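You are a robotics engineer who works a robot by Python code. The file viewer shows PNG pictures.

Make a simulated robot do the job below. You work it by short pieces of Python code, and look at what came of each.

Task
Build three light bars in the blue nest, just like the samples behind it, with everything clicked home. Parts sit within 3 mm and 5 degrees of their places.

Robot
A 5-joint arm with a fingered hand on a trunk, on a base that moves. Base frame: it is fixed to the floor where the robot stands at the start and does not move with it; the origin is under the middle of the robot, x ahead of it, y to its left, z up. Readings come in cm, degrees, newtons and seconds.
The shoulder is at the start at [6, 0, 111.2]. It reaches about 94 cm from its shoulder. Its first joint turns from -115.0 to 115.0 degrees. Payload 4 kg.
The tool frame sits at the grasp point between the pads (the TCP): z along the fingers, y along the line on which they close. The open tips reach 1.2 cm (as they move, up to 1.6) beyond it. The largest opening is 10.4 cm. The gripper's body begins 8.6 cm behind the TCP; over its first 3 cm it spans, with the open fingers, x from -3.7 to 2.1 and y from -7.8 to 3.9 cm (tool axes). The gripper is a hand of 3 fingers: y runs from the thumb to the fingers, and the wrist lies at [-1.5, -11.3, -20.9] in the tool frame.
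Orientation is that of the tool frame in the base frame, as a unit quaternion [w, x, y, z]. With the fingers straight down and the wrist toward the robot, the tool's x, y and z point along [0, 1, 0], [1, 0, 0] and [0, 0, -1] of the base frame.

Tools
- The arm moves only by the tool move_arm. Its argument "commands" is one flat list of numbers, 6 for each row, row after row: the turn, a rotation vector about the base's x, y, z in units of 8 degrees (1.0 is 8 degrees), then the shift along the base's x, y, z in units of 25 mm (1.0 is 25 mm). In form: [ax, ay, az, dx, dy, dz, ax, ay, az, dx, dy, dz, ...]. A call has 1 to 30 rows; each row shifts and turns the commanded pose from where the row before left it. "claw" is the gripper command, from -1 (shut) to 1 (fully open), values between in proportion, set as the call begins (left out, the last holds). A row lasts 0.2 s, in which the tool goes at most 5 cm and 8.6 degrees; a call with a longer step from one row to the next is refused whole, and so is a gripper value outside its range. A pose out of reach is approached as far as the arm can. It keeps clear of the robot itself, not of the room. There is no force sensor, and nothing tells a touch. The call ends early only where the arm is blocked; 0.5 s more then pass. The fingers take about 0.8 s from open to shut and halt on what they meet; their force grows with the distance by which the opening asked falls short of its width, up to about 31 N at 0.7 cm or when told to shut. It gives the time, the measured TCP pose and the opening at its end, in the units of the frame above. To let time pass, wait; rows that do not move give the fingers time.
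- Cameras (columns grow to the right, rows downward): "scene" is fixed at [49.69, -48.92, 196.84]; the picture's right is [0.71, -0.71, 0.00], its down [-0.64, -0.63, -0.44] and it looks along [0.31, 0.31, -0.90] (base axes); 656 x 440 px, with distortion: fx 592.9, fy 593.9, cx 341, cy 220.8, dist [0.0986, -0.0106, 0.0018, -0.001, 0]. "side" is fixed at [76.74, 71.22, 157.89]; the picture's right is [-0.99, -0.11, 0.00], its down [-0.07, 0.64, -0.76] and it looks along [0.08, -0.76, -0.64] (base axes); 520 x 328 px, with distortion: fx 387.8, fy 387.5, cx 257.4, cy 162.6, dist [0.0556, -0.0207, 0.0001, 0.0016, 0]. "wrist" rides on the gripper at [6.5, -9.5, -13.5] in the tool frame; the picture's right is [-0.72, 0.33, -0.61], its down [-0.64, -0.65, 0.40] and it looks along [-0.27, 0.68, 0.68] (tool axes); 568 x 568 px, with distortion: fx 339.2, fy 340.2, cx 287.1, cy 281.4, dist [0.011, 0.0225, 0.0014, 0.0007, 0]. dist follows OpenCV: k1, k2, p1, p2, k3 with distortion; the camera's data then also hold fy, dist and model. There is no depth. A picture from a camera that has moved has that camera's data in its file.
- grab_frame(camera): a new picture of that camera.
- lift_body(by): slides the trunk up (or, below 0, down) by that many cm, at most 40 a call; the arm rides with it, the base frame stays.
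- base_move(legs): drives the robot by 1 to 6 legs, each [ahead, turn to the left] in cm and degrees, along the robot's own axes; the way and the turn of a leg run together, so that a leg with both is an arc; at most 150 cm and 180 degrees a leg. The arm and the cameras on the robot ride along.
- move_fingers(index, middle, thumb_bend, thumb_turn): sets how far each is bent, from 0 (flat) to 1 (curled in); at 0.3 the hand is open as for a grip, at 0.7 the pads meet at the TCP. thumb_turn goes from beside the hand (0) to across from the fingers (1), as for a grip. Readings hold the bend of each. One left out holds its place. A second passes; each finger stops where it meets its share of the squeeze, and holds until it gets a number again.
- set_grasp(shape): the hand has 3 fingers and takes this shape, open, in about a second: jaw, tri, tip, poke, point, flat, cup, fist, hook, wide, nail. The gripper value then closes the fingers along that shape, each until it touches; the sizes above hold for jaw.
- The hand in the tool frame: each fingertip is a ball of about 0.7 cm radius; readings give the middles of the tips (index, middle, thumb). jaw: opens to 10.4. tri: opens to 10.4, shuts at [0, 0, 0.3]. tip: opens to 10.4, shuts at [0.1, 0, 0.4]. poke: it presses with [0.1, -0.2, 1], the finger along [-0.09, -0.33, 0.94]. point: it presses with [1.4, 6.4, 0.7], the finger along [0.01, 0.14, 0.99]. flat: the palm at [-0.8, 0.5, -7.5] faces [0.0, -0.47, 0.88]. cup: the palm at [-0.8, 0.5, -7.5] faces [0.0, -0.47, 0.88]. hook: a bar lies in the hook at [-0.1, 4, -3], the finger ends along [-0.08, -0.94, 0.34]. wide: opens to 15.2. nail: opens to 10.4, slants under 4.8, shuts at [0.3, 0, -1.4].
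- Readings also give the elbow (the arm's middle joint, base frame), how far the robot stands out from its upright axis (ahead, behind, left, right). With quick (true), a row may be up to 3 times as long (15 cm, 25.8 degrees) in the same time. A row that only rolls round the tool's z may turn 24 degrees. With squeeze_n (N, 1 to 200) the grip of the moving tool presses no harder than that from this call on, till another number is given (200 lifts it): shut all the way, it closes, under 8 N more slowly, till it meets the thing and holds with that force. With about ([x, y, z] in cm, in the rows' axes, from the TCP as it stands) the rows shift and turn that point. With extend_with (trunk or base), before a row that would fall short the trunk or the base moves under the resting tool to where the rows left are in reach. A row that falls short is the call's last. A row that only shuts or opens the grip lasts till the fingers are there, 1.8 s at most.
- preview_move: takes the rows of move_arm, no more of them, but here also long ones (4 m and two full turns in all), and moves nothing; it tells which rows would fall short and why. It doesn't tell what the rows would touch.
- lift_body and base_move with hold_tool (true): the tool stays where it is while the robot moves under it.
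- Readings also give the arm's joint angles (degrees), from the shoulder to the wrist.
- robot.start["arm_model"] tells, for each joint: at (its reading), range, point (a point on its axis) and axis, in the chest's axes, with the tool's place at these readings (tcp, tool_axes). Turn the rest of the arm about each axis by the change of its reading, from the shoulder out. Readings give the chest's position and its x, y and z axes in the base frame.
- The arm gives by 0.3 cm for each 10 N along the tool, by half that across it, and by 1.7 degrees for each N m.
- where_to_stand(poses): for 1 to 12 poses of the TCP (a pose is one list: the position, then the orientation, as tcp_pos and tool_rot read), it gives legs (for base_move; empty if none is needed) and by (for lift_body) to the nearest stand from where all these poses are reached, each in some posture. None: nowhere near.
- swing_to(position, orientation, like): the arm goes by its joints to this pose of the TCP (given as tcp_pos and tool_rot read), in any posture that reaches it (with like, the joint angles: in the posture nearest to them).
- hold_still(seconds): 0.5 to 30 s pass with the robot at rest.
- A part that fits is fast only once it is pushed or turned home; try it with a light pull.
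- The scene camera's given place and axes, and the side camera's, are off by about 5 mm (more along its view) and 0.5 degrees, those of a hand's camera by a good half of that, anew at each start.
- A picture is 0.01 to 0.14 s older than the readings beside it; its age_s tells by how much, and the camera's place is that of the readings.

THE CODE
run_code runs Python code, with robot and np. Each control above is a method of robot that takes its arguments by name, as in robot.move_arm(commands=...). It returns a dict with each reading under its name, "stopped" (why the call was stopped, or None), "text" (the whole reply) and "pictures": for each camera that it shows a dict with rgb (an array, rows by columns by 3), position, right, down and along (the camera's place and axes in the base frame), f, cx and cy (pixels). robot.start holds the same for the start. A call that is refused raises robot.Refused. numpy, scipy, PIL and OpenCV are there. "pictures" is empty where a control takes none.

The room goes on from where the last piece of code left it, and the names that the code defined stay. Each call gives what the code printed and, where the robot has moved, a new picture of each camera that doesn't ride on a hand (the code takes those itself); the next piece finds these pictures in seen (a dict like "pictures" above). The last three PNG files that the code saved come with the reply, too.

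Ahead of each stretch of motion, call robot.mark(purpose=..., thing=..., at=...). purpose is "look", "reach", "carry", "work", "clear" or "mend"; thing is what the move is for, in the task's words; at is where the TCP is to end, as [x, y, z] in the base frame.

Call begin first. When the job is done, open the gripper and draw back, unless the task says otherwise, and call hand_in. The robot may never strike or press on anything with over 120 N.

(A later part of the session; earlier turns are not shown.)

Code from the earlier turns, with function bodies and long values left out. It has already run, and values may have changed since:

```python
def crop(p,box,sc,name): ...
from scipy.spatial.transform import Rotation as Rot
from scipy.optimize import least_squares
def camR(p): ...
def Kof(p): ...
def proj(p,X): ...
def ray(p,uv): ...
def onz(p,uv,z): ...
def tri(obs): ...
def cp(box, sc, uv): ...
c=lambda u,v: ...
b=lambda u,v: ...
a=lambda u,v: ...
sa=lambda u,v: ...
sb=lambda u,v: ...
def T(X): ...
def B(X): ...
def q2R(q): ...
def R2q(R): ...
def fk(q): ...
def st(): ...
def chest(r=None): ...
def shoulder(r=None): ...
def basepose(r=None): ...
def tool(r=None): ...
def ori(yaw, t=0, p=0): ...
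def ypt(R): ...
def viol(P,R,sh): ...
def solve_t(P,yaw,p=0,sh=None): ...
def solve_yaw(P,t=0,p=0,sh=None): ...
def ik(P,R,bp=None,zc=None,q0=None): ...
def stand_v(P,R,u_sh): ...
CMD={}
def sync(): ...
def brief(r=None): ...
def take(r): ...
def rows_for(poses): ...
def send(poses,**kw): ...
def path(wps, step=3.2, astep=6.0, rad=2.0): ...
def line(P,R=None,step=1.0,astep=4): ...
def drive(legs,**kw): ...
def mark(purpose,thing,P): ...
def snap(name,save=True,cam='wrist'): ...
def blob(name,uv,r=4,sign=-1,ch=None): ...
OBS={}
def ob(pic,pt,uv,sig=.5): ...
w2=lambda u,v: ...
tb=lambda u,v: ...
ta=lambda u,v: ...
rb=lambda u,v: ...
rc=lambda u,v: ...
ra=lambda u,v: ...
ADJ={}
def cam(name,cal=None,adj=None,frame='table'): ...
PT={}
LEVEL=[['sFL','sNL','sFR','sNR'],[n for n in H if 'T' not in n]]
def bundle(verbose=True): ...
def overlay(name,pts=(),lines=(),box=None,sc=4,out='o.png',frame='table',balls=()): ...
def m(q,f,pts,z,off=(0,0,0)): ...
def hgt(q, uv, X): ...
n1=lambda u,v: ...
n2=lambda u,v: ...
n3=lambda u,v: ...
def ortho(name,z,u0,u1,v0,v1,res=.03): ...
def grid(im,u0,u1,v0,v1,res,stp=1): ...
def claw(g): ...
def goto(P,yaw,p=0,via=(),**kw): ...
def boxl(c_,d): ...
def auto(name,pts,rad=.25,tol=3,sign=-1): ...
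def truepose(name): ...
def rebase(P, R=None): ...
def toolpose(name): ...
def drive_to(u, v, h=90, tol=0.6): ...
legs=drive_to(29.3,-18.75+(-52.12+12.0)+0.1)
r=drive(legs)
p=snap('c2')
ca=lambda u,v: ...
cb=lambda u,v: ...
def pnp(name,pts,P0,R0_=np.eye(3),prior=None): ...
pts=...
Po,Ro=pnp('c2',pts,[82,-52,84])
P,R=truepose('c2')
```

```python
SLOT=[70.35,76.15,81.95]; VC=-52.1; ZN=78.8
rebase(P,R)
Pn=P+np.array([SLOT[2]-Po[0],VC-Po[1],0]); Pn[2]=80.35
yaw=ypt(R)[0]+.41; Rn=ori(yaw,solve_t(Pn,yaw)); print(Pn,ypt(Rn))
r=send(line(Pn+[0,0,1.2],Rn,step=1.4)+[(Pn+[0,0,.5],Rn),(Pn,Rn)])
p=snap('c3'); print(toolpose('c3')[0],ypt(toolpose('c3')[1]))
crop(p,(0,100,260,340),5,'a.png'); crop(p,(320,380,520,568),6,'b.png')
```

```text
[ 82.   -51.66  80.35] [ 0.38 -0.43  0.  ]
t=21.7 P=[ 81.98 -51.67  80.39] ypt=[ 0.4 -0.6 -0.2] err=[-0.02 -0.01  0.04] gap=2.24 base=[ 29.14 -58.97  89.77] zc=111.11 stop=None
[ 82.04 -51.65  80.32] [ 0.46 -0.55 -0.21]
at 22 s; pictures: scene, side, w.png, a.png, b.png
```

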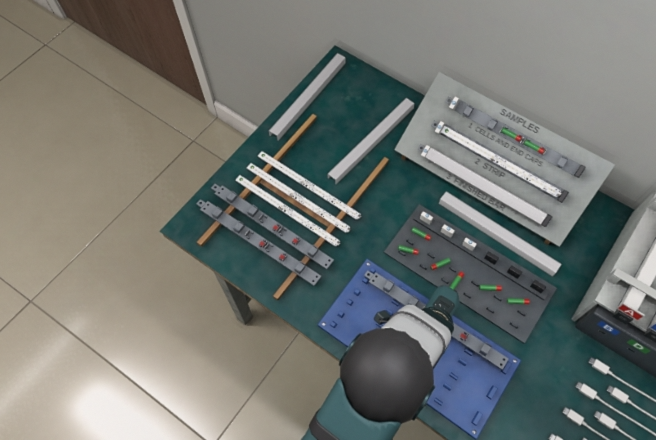

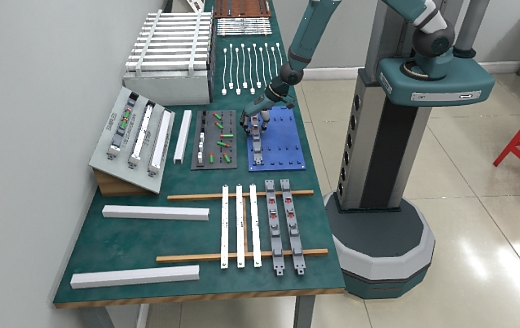

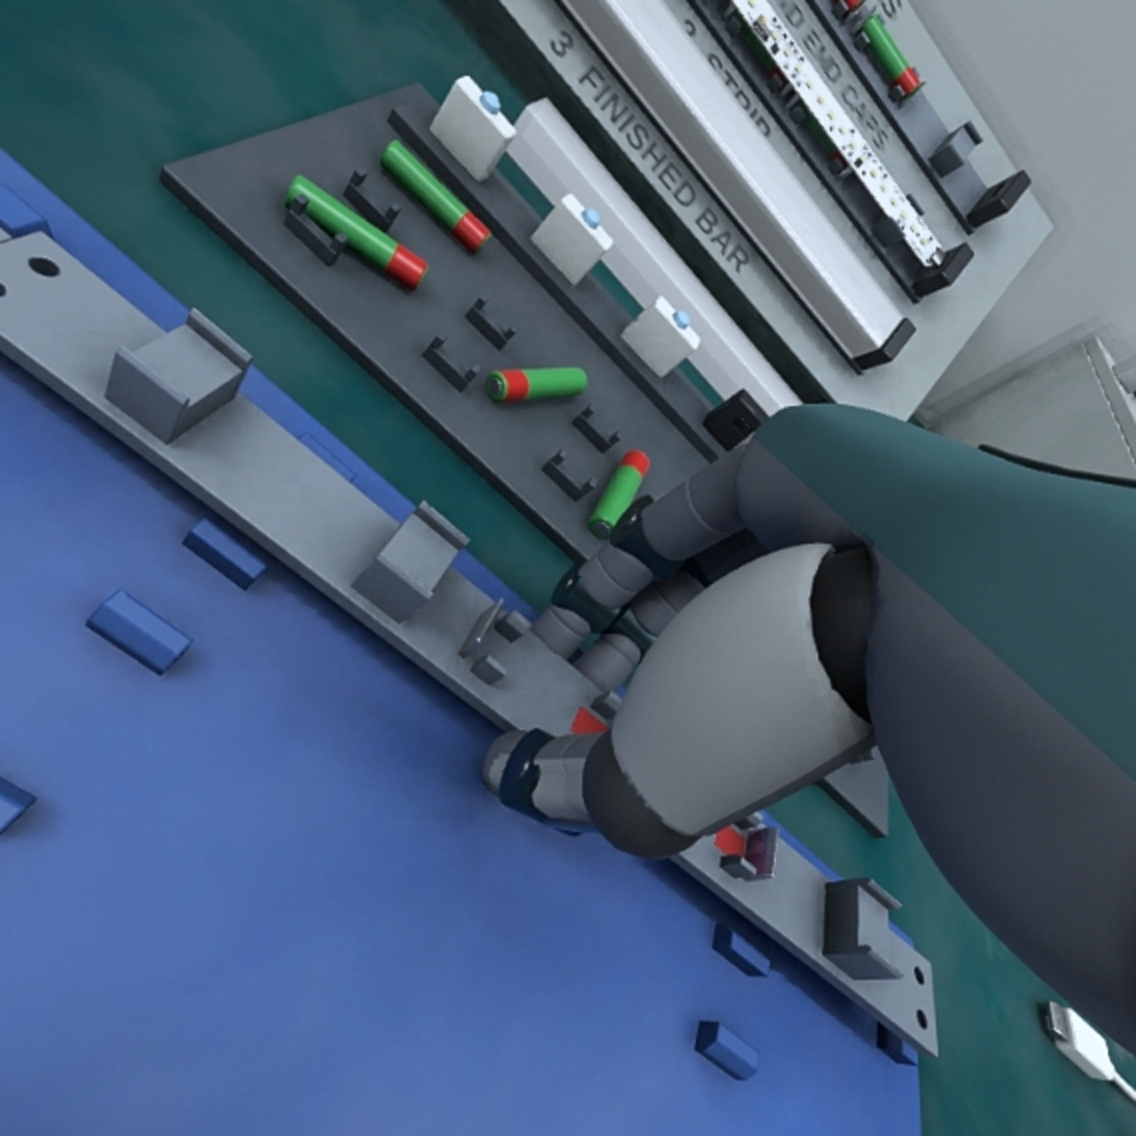

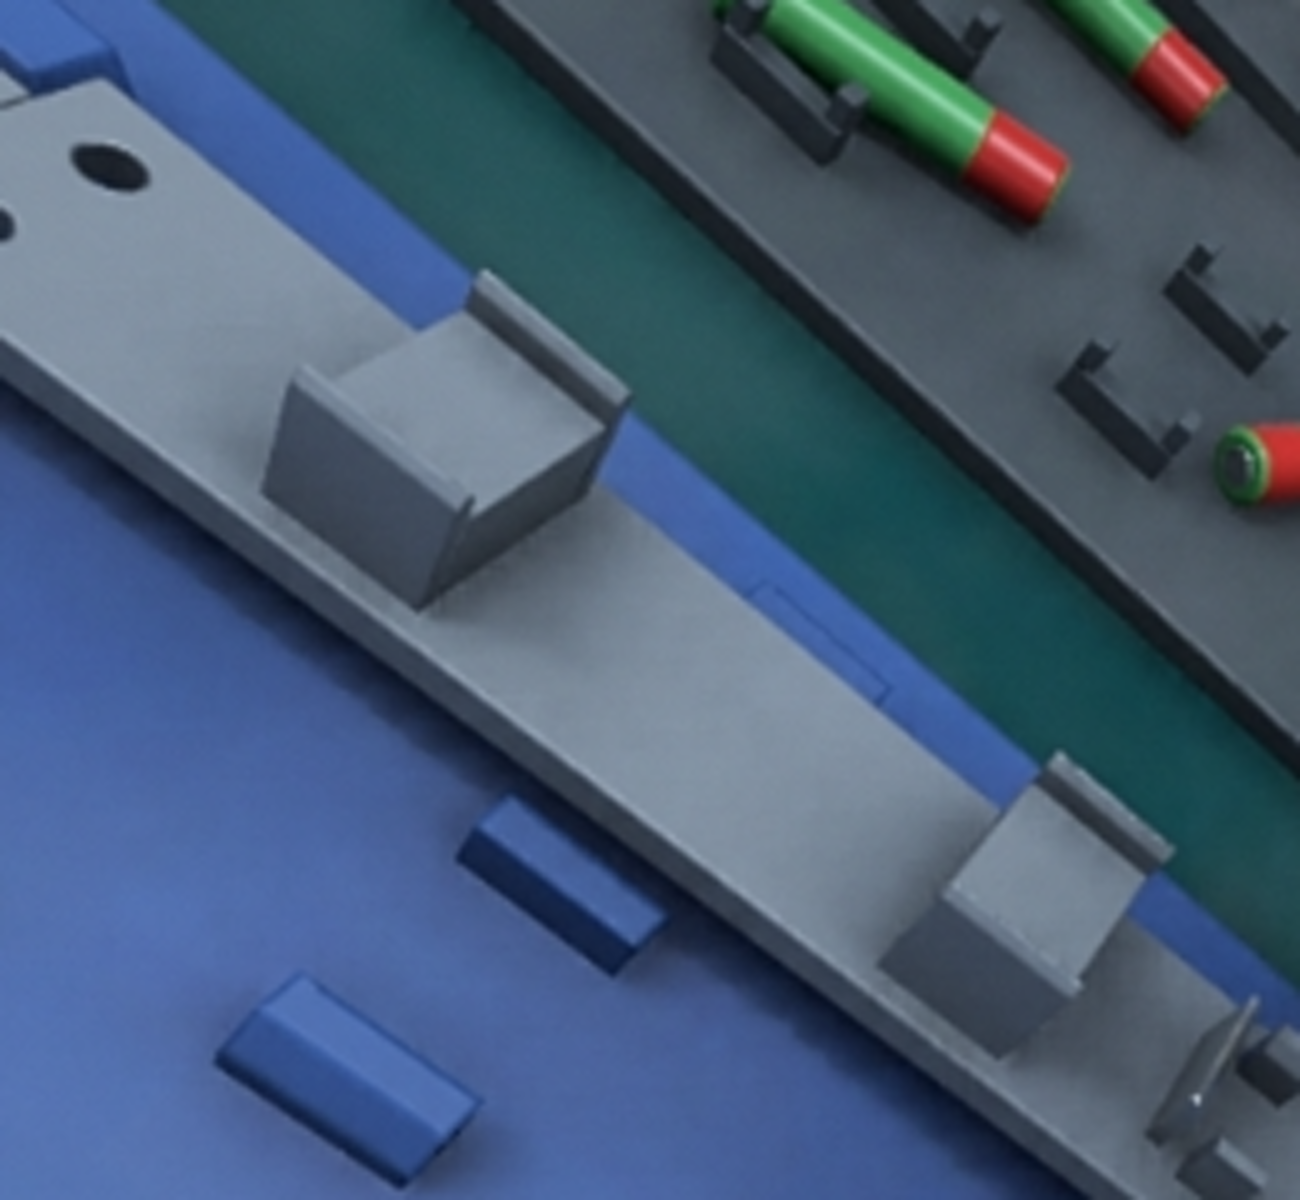

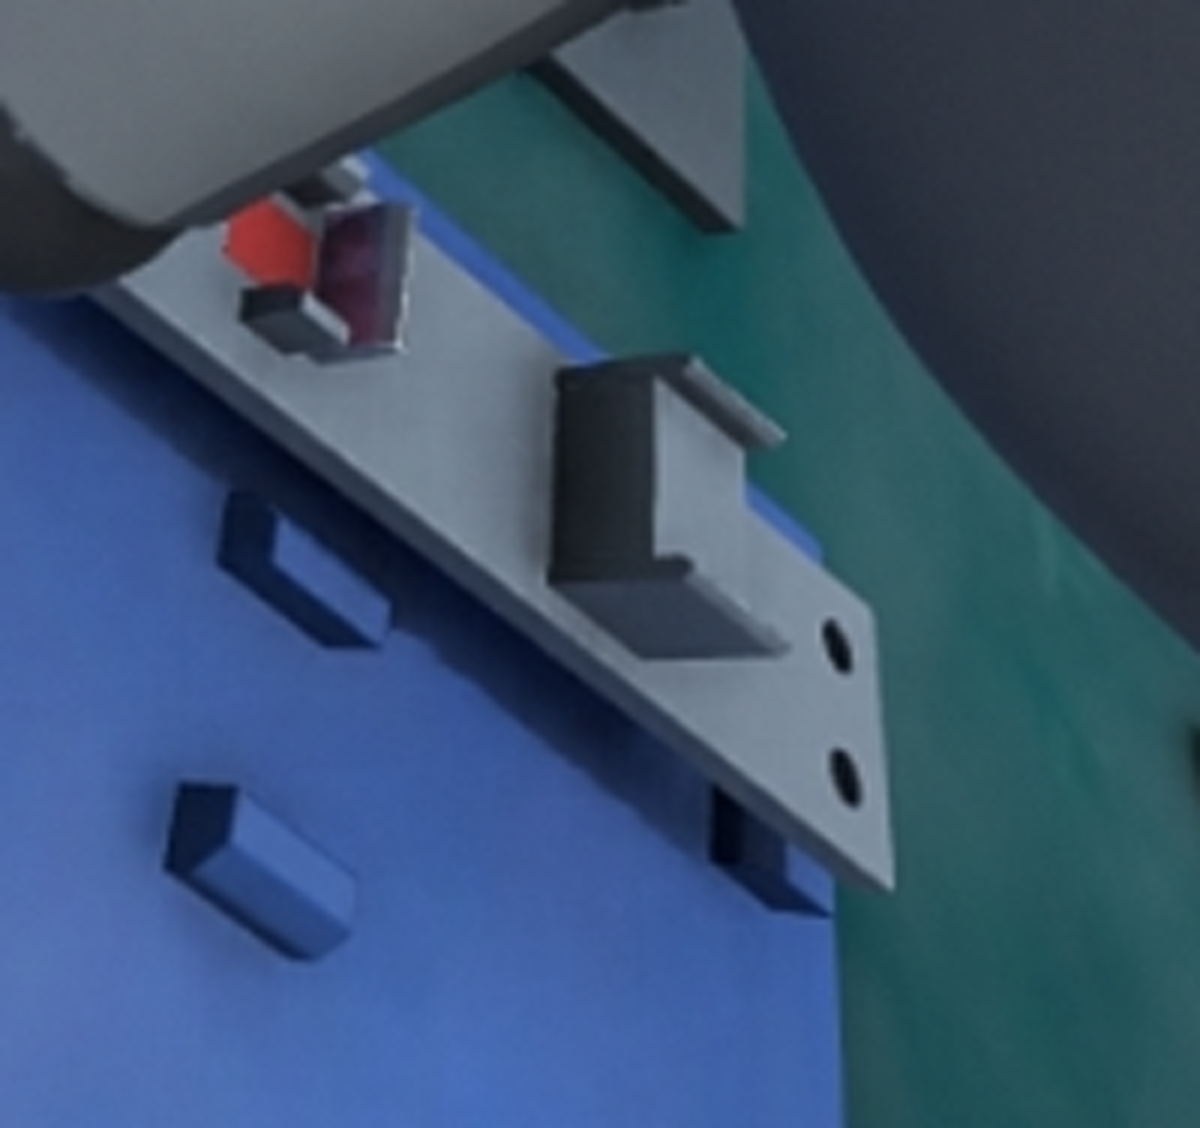

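```python
for n,uv in {'gFn1L':ca(456,857),'gFn1R':ca(613,976),'gMf1L':ca(215,1060),'gMf1R':ca(402,1189),'gFn2R':cb(326,648),'gMf2R':cb(303,961),'stF':cb(710,862),'trNL':w2(163,168),'trFL':w2(420,84),'w1':w2(490,101),'w2':w2(591,217),'w3':w2(682,318),'smFR':w2(1054,228)}.items(): ob('c3',n,uv,.7)
r=send(line(CMD['P']+[-.03,0,-.38],step=.2))
mark('clear','light bar base',[74,-51.5,84])
r=send(line(CMD['P']),claw=claw(3.2))
p=snap('r1'); print(toolpose('r1')[0],ypt(toolpose('r1')[1]))
```

```text
t=22.3 P=[ 81.99 -51.74  80.24] ypt=[ 0.4 -0.4 -0.2] err=[ 0.02 -0.07  0.27] gap=2.22 base=[ 29.11 -58.97  89.77] zc=111.12 stop=None
t=23.5 P=[ 82.03 -51.71  80.26] ypt=[ 0.4 -0.4 -0.2] err=[ 0.06 -0.05  0.29] gap=2.99 base=[ 29.11 -58.98  89.77] zc=111.12 stop=None
[ 82.02 -51.7   80.22] [ 0.41 -0.44 -0.3 ]
at 24 s; pictures: scene, side, w.png
```

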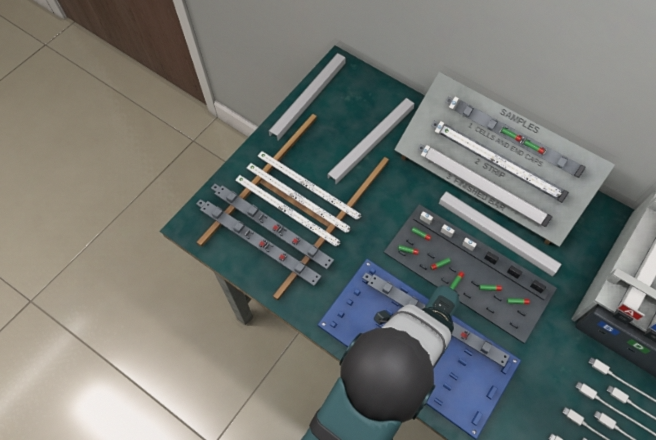

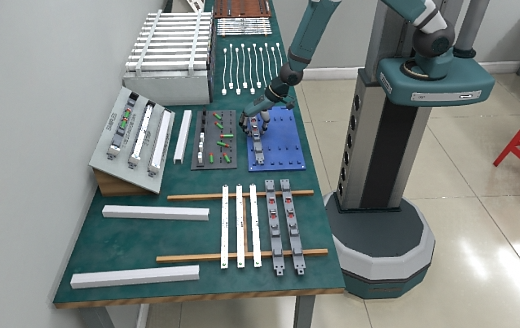

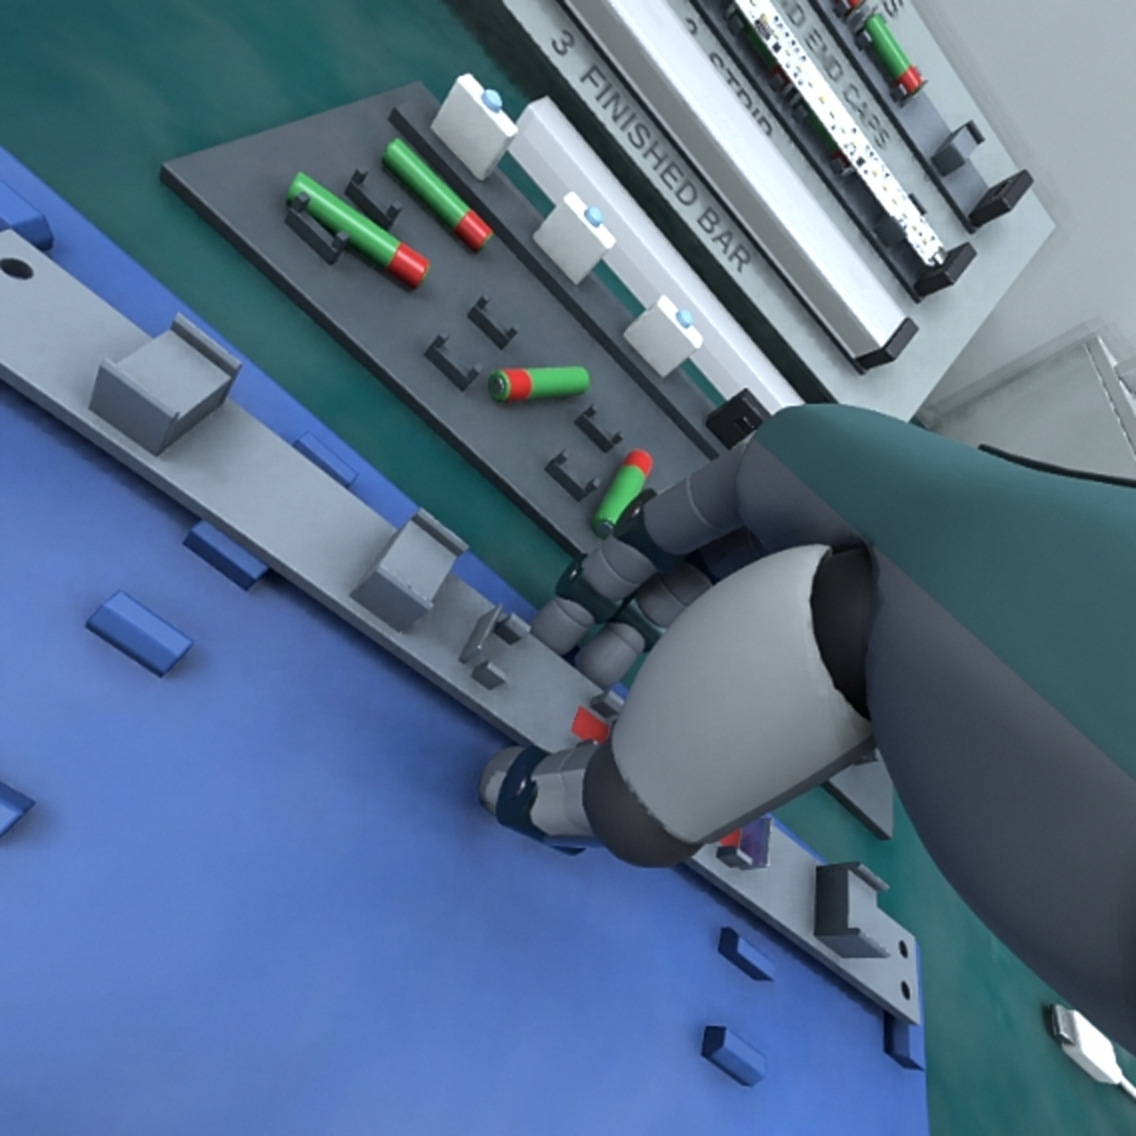

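```python
print(st()['fingertips'])
crop(p,(0,100,260,340),5,'a.png'); crop(p,(320,380,520,568),6,'b.png'); crop(p,(210,260,350,440),7,'c.png')
```

```text
[[0.61, 2.02, 0.37], [-1.05, 2.18, 0.36], [-0.11, -2.23, 0.24]]
at 24 s; pictures: a.png, b.png, c.png
```

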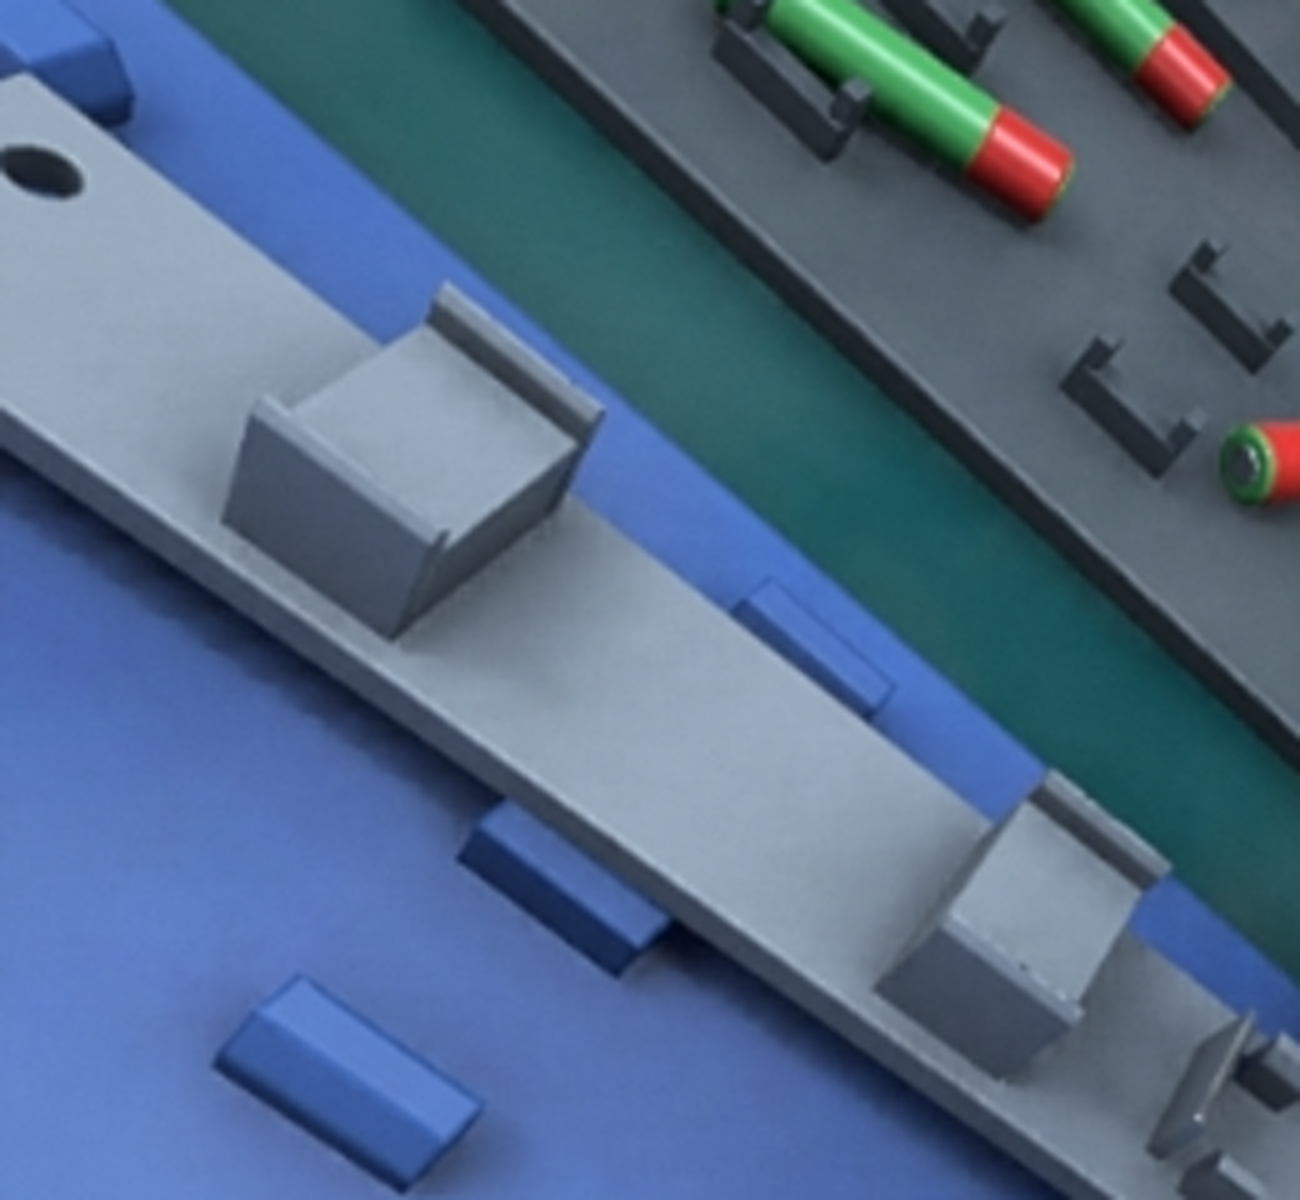

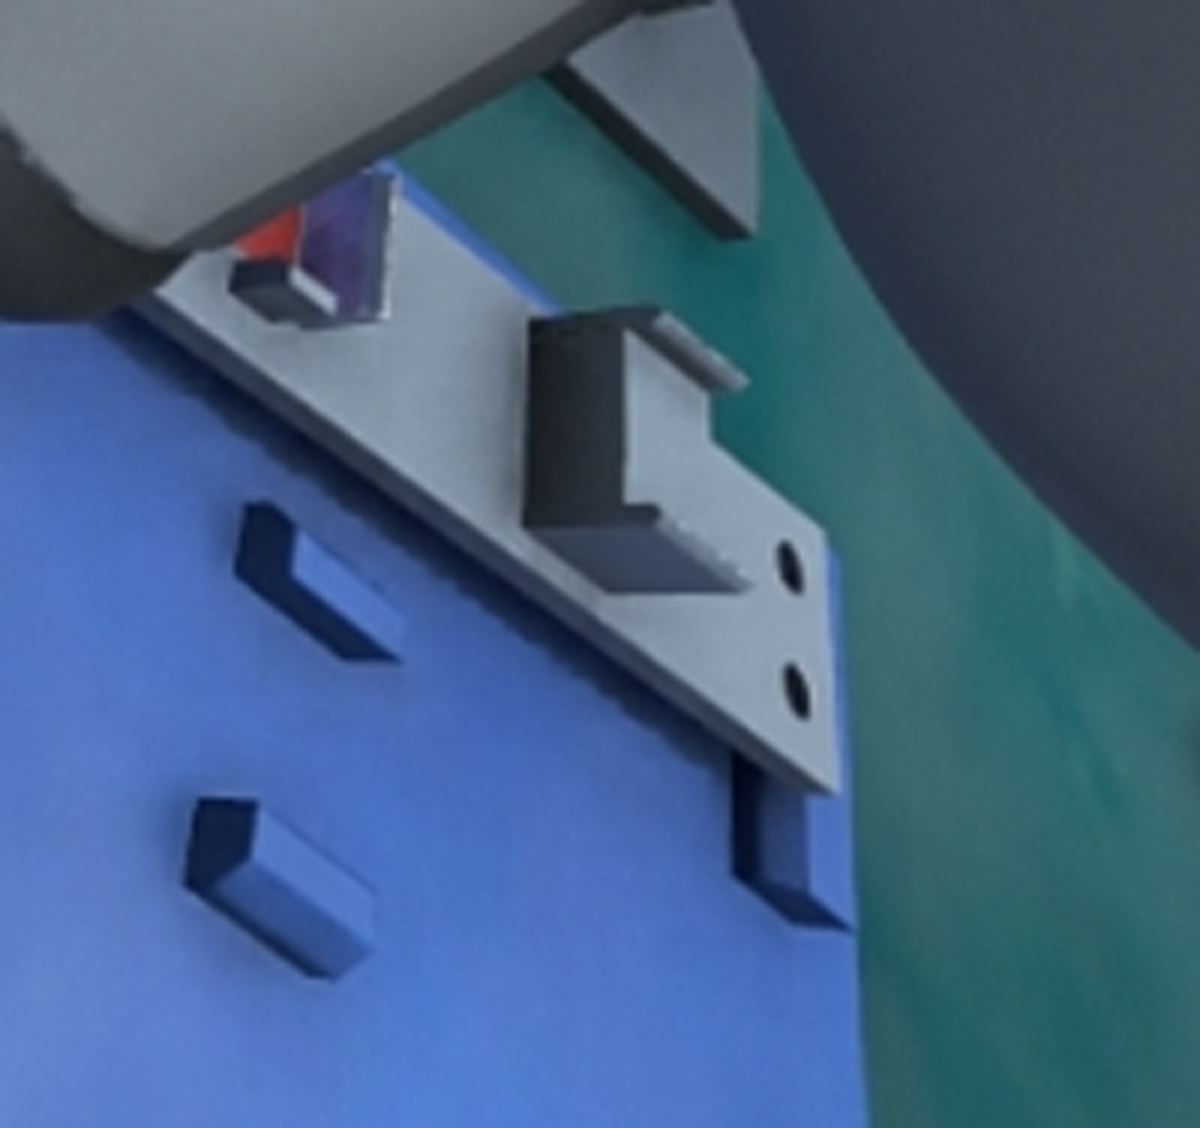

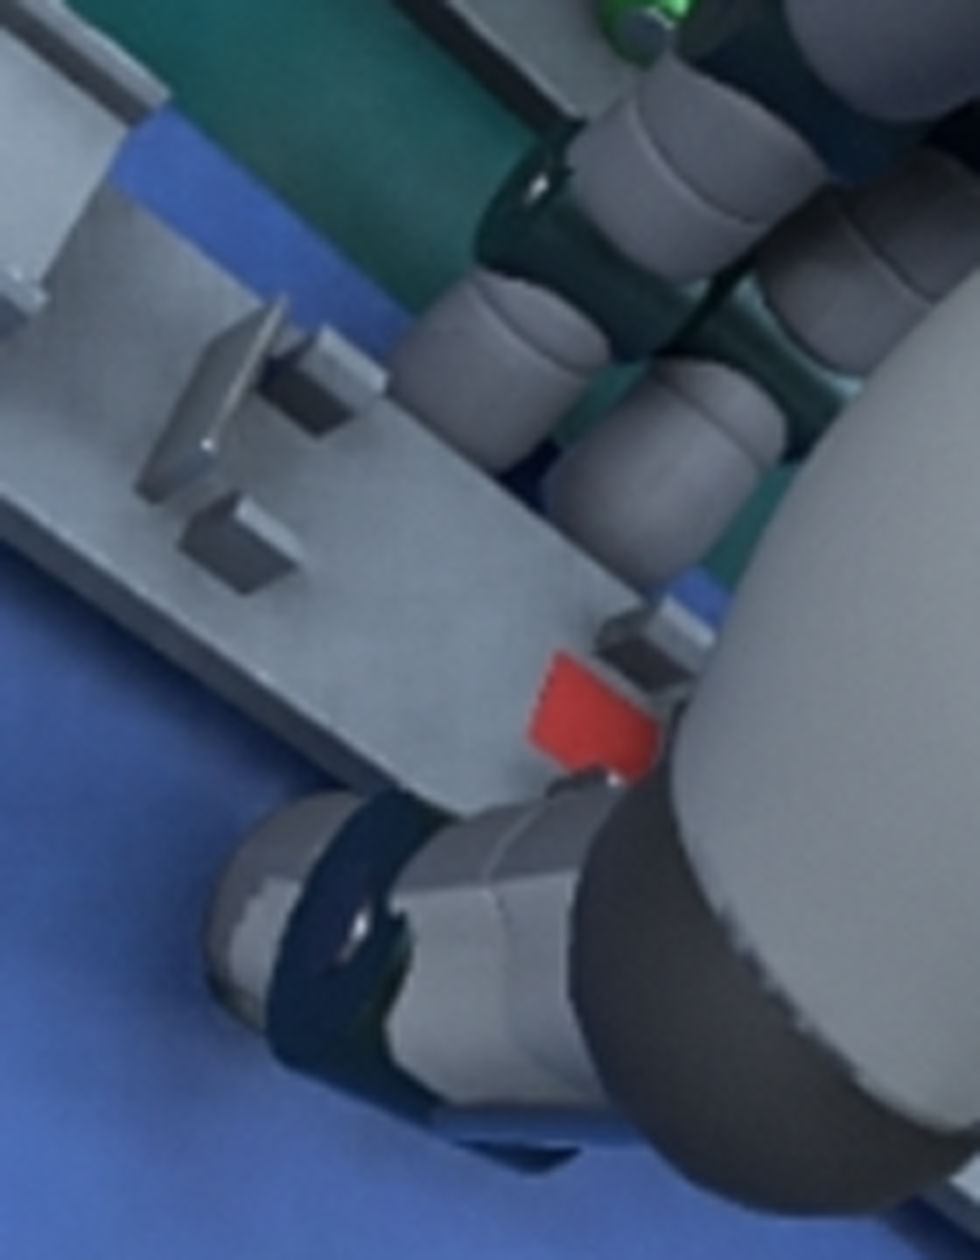

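```python
for n,uv in {'gFn1L':ca(457,857),'gFn1R':ca(617,977),'gMf1L':ca(213,1063),'gMf1R':ca(402,1194),'gFn2R':cb(345,660),'gMf2R':cb(323,979),'stF':cb(732,873),'trNL':w2(163,165),'trFL':w2(422,82),'w1':w2(492,99),'w2':w2(593,215),'w3':w2(684,317),'smFR':w2(1056,227)}.items(): ob('r1',n,uv,.7)
bundle(False)
pts=[((.6,14.9,0),ca(40,171)),((1.3,15.6,0),ca(26,73)),((-1,12.2,0),ca(223,521)),((-1,10.8,0),ca(391,638)),((-1,12.2,1.55),ca(252,406)),((-1,10.8,1.55),ca(433,543)),((1,12.2,1.55),ca(449,281)),((1,10.8,1.55),ca(606,410)),
((-1,6.2,0),ca(874,986)),((-1,4.8,0),ca(1004,1082)),((.6,-14.9,0),cb(791,567)),((-.6,-14.9,0),cb(797,690)),((1.3,-15.6,0),cb(827,531)),((-1.3,-15.6,0),cb(837,794)),((-1,-10.3,0),cb(523,525)),((-1,-11.7,0),cb(608,592)),((-1,-11.7,1.55),cb(750,588)),((1,-11.7,1.55),cb(750,380))]
Po,Ro=pnp('r1',pts,[82,-52,80]); P,R=truepose('r1'); print(P,ypt(R)); print(Po+np.array([[-1.3,15.6,-.4],[1.3,15.6,-.4],[-1.3,-15.6,-.4],[1.3,-15.6,-.4]])@Ro.T)
print(P+np.array(st()['fingertips'])@R.T); print({n:PT[n] for n in LEVEL[2]})
```

```text
rms 0.338536205345783 wrist sd [0.1  0.11 0.22 0.1  0.11 0.09]
{'wrist': array([ 0.05,  0.04,  0.03, -0.02, -0.09,  0.06]), 'scene': array([ 0.03, -0.43,  0.08, -0.15, -0.3 ,  0.35]), 'side': array([-0.08, -0.18,  0.11, -0.04, -0.08, -0.07])}
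pnp [ 82.09 -52.13  79.99   0.11  -0.84   3.05] rms 0.51 max 1.4
[ 82.06 -51.64  80.18] [ 0.45 -0.44 -0.3 ]
[[ 79.97 -36.62  79.6 ]
 [ 82.56 -36.48  79.64]
 [ 81.62 -67.77  79.55]
 [ 84.22 -67.63  79.59]]
[[ 84.07 -51.01  79.81]
 [ 84.25 -52.67  79.83]
 [ 79.83 -51.77  79.92]]
{'gFn1L': array([ 80.02, -42.72,  78.79]), 'gFn1R': array([ 80.01, -44.32,  78.79]), 'gMf1L': array([ 77.55, -42.72,  78.79]), 'gMf1R': array([ 77.54, -44.32,  78.8 ]), 'gFn2R': array([ 80.03, -61.66,  78.79]), 'gMf2R': array([ 77.59, -61.82,  78.8 ]), 'stF': array([ 80.81, -67.69,  78.79])}
at 24 s; pictures: none, as the robot has not moved
```

```python
mark('mend','light bar base',[82,-51.7,80.3])
r=send(line(CMD['P']+[0,0,.55],step=.6))
r=send(line(CMD['P']),claw=-1,squeeze_n=5); print(r['fingertips'])
p=snap('r2'); print(toolpose('r2')[0],ypt(toolpose('r2')[1]))
```

```text
t=24.1 P=[ 81.97 -51.61  80.66] ypt=[ 0.4 -0.4 -0.2] err=[0.   0.05 0.14] gap=3.36 base=[ 29.13 -58.97  89.77] zc=111.11 stop=None
t=25.4 P=[ 81.99 -51.62  80.65] ypt=[ 0.4 -0.4 -0.2] err=[0.02 0.04 0.13] gap=2.41 base=[ 29.15 -58.97  89.77] zc=111.11 stop=None
[[0.6, 1.73, 0.3], [-1.12, 1.8, 0.43], [0.1, -2.02, 0.2]]
[ 81.99 -51.64  80.6 ] [ 0.44 -0.47 -0.28]
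at 25 s; pictures: scene, side, w.png
```

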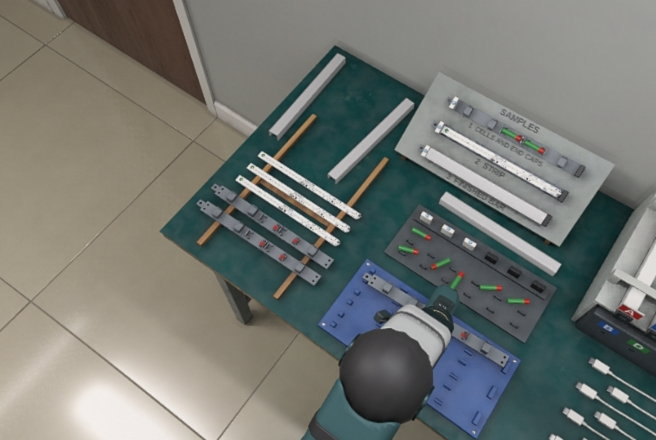

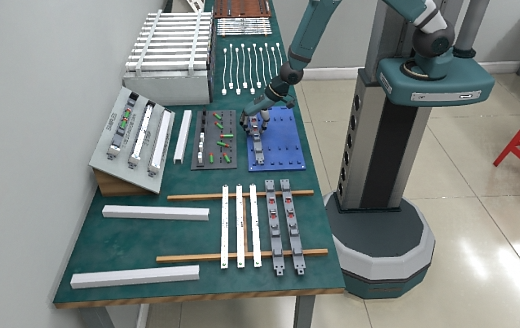

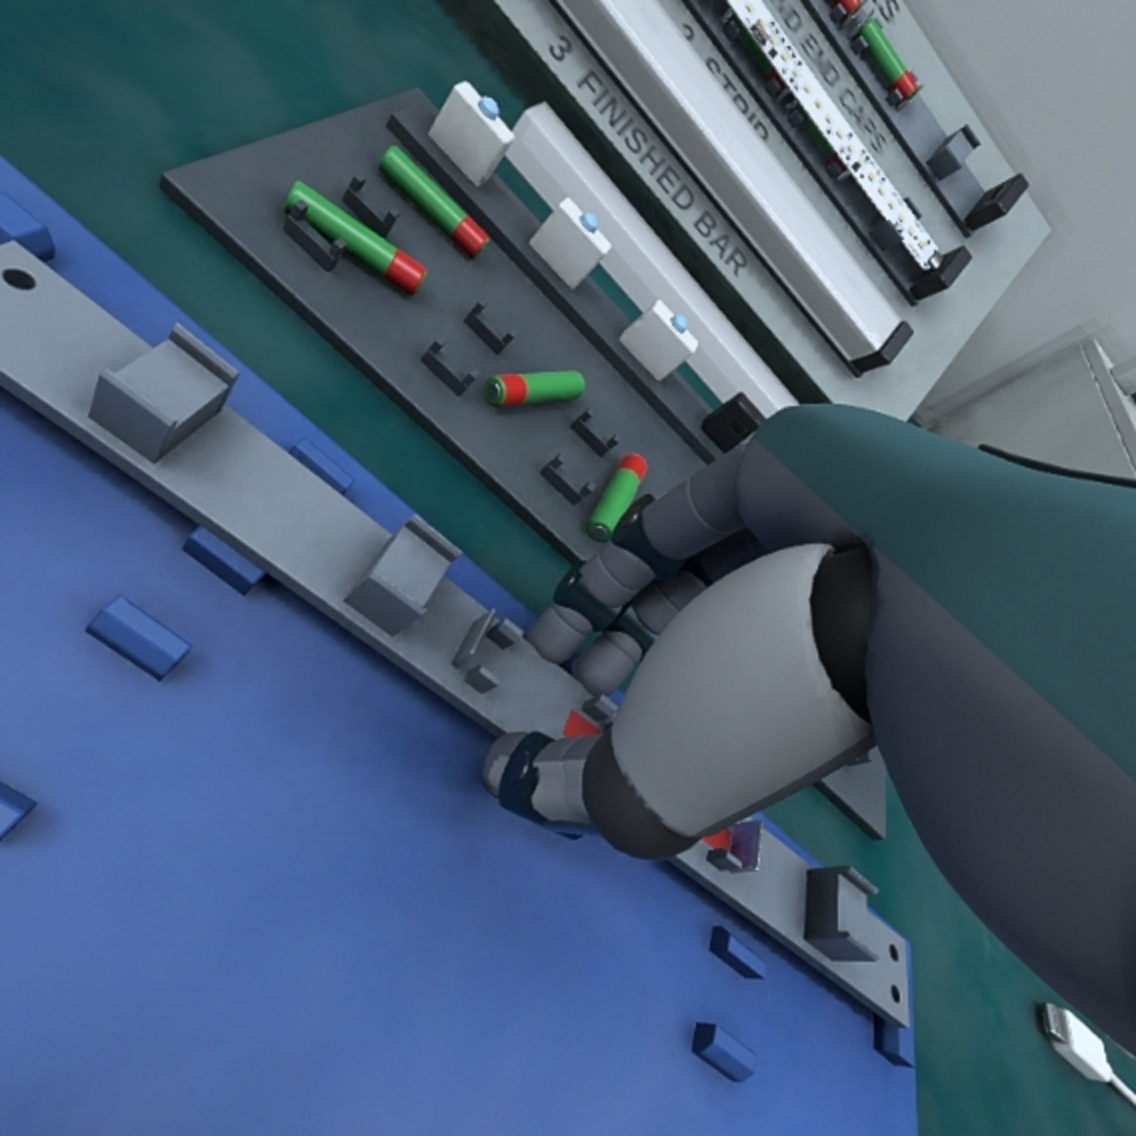

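```python
r=send(line(CMD['P']+[0,0,.3],step=.15)+[(CMD['P']+[0,0,.3],CMD['R'])]); print(r['fingertips'])
p=snap('r3'); print(toolpose('r3')[0],ypt(toolpose('r3')[1]))
crop(p,(0,100,260,340),5,'a.png'); crop(p,(320,380,520,568),6,'b.png')
```

```text
t=26.1 P=[ 82.13 -51.52  80.84] ypt=[ 0.4 -0.4 -0.2] err=[0.16 0.15 0.02] gap=2.44 base=[ 29.15 -58.97  89.77] zc=111.11 stop=None
[[0.6, 1.73, 0.3], [-1.09, 1.76, 0.27], [0.1, -2.02, 0.2]]
[ 82.11 -51.54  80.85] [ 0.4 -0.5 -0.3]
at 26 s; pictures: scene, side, w.png, a.png, b.png
```

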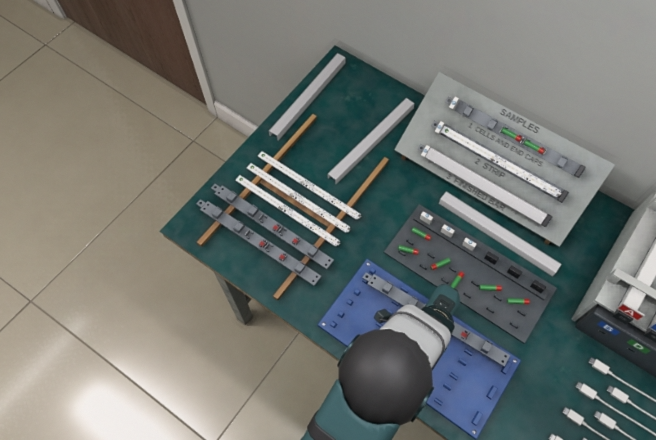

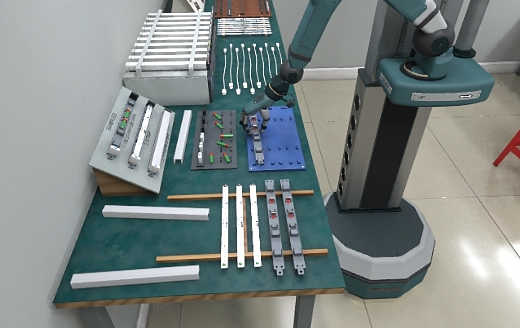

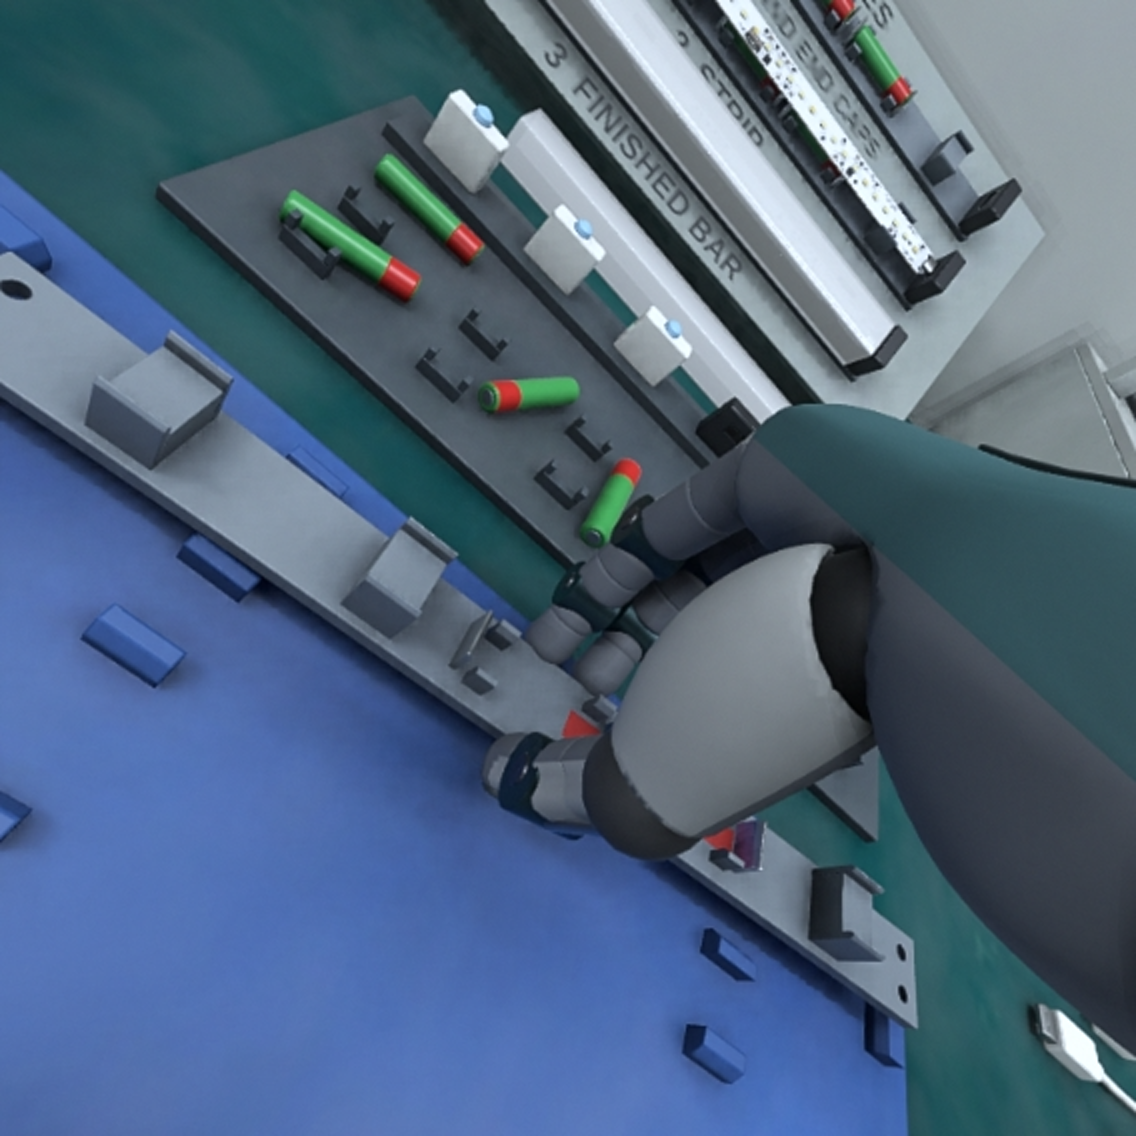

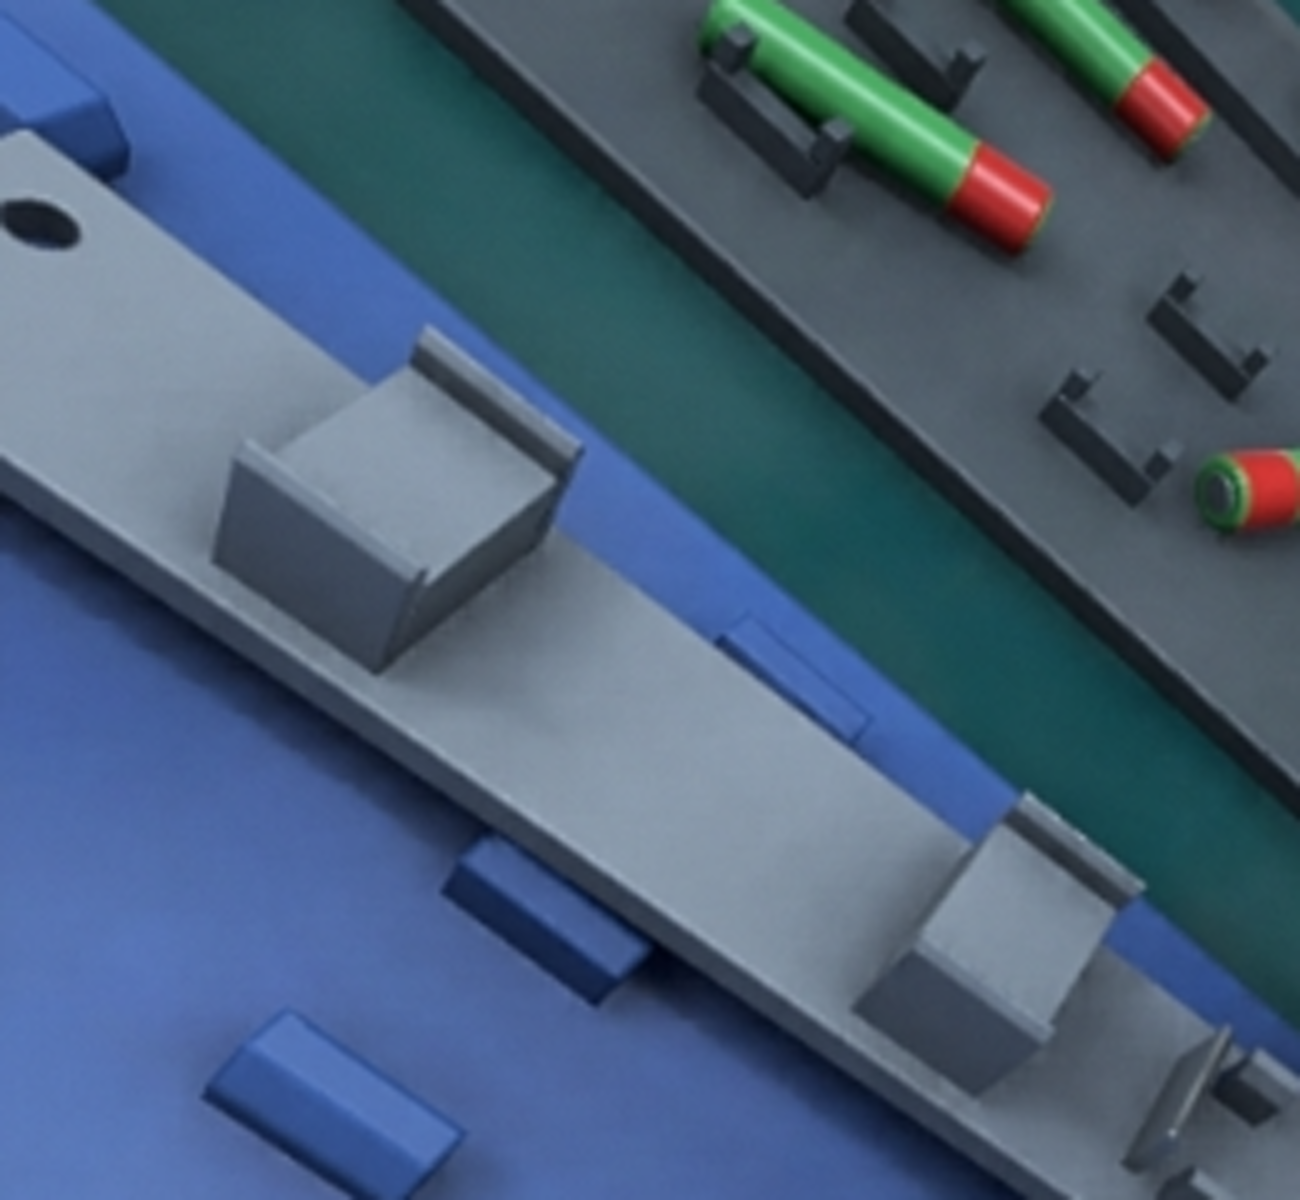

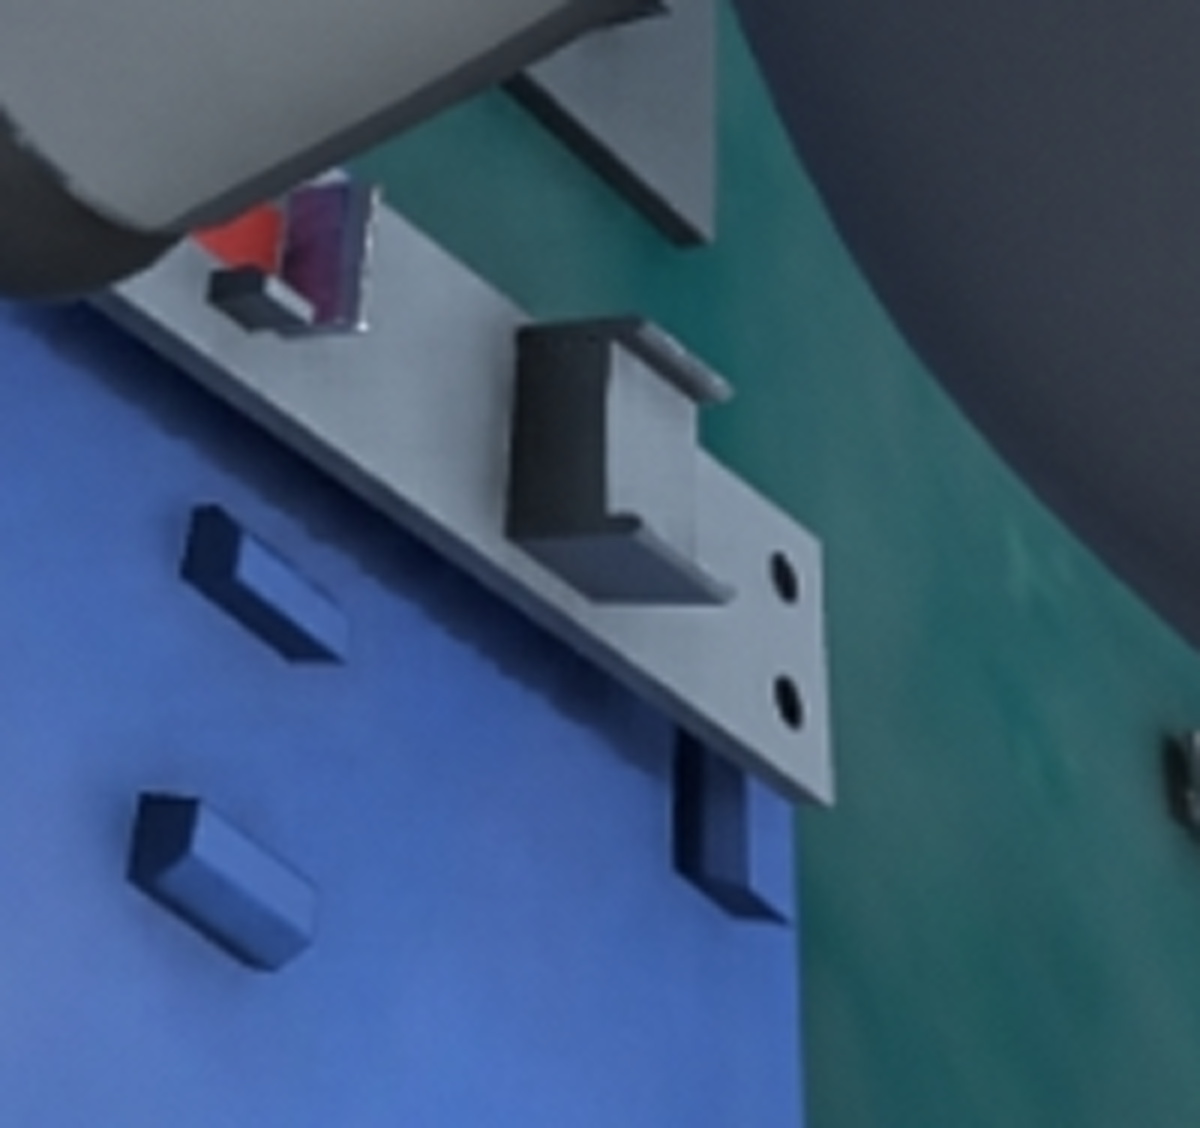

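```python
def locate(name,obs,sig=.6):
    # refine one wrist picture's pose on known points
    X=np.array([PT[n] if isinstance(n,str) else n for n,uv in obs],float); U=np.array([uv for n,uv in obs])
    def f(x): return np.r_[((proj(cam(name,adj={name:x}),X)-U)/sig).ravel(),x/([.06]*3+[.12]*3)]
    o=least_squares(f,np.zeros(6),loss='soft_l1',f_scale=2); ADJ[name]=o.x
    print('locate',o.x,'res',(o.fun[:-6]*sig).round(1)); return truepose(name)
P,R=locate('r3',list({'gFn1L':ca(443,887),'gFn1R':ca(597,1005),'gMf1L':ca(203,1093),'gFn2R':cb(289,661),'gMf2R':cb(263,970),'stF':cb(673,868),'trNL':w2(160,184),'trFL':w2(413,96),'w1':w2(483,116),'w2':w2(583,228),'w3':w2(674,328)}.items()))
pts=[((.6,14.9,0),ca(39,224)),((1.3,15.6,0),ca(26,128)),((-1,12.2,0),ca(213,560)),((-1,10.8,0),ca(377,673)),((-1,12.2,1.55),ca(236,451)),((-1,10.8,1.55),ca(413,581)),((1,12.2,1.55),ca(430,324)),((1,10.8,1.55),ca(584,449)),
((-1,6.2,0),ca(854,1005)),((-1,4.8,0),ca(978,1098)),((.6,-14.9,0),cb(784,577)),((-.6,-14.9,0),cb(789,702)),((1.3,-15.6,0),cb(821,541)),((-1.3,-15.6,0),cb(833,806)),((-1,-10.3,0),cb(506,536)),((-1,-11.7,0),cb(592,602)),((-1,-11.7,1.55),cb(735,599)),((1,-11.7,1.55),cb(735,393))]
Po,Ro=pnp('r3',pts,[82,-52,80]); print(P,ypt(R))
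def objang(Ro): return Rot.from_matrix(Ro).as_euler('ZXY',degrees=True)
def align(P,R,Po,Ro,target,oyaw=0,p=None):
    # tool pose that puts the held part's origin at target with the given yaw
    Pi=R.T@(Po-P); Ri=R.T@Ro; e=ypt(R); y=e[0]; p=e[2] if p is None else p; Pn=P+(np.array(target)-Po)
    for it in range(8):
        Rn=ori(y,solve_t(Pn,y,p),p); Pn=np.array(target)-Rn@Pi; y+=((oyaw-objang(Rn@Ri)[0])+180)%360-180
    print('tool',Pn,ypt(Rn),'part',objang(Rn@Ri)); return Pn,Rn
Pn,Rn=align(P,R,Po,Ro,[81.98,-52.12,Po[2]])
```

```text
locate [-0.06 -0.07 -0.01 -0.02 -0.05  0.07] res [-0.1  0.4  0.1  0.1  0.1  0.1  0.4 -0.2 -0.2 -0.1 -0.   0.1 -0.3  0.1  0.7  0.1  0.2 -0.5  0.   0.1 -0.4  0. ]
pnp [ 82.04 -52.1   80.3   -1.01  -1.29   2.8 ] rms 0.47 max 1.0
[ 82.05 -51.61  80.84] [ 0.46 -0.52 -0.34]
tool [ 82.01 -51.65  80.85] [-2.32  1.5  -0.34] part [-0.    0.97 -1.35]
at 26 s; pictures: none, as the robot has not moved
```

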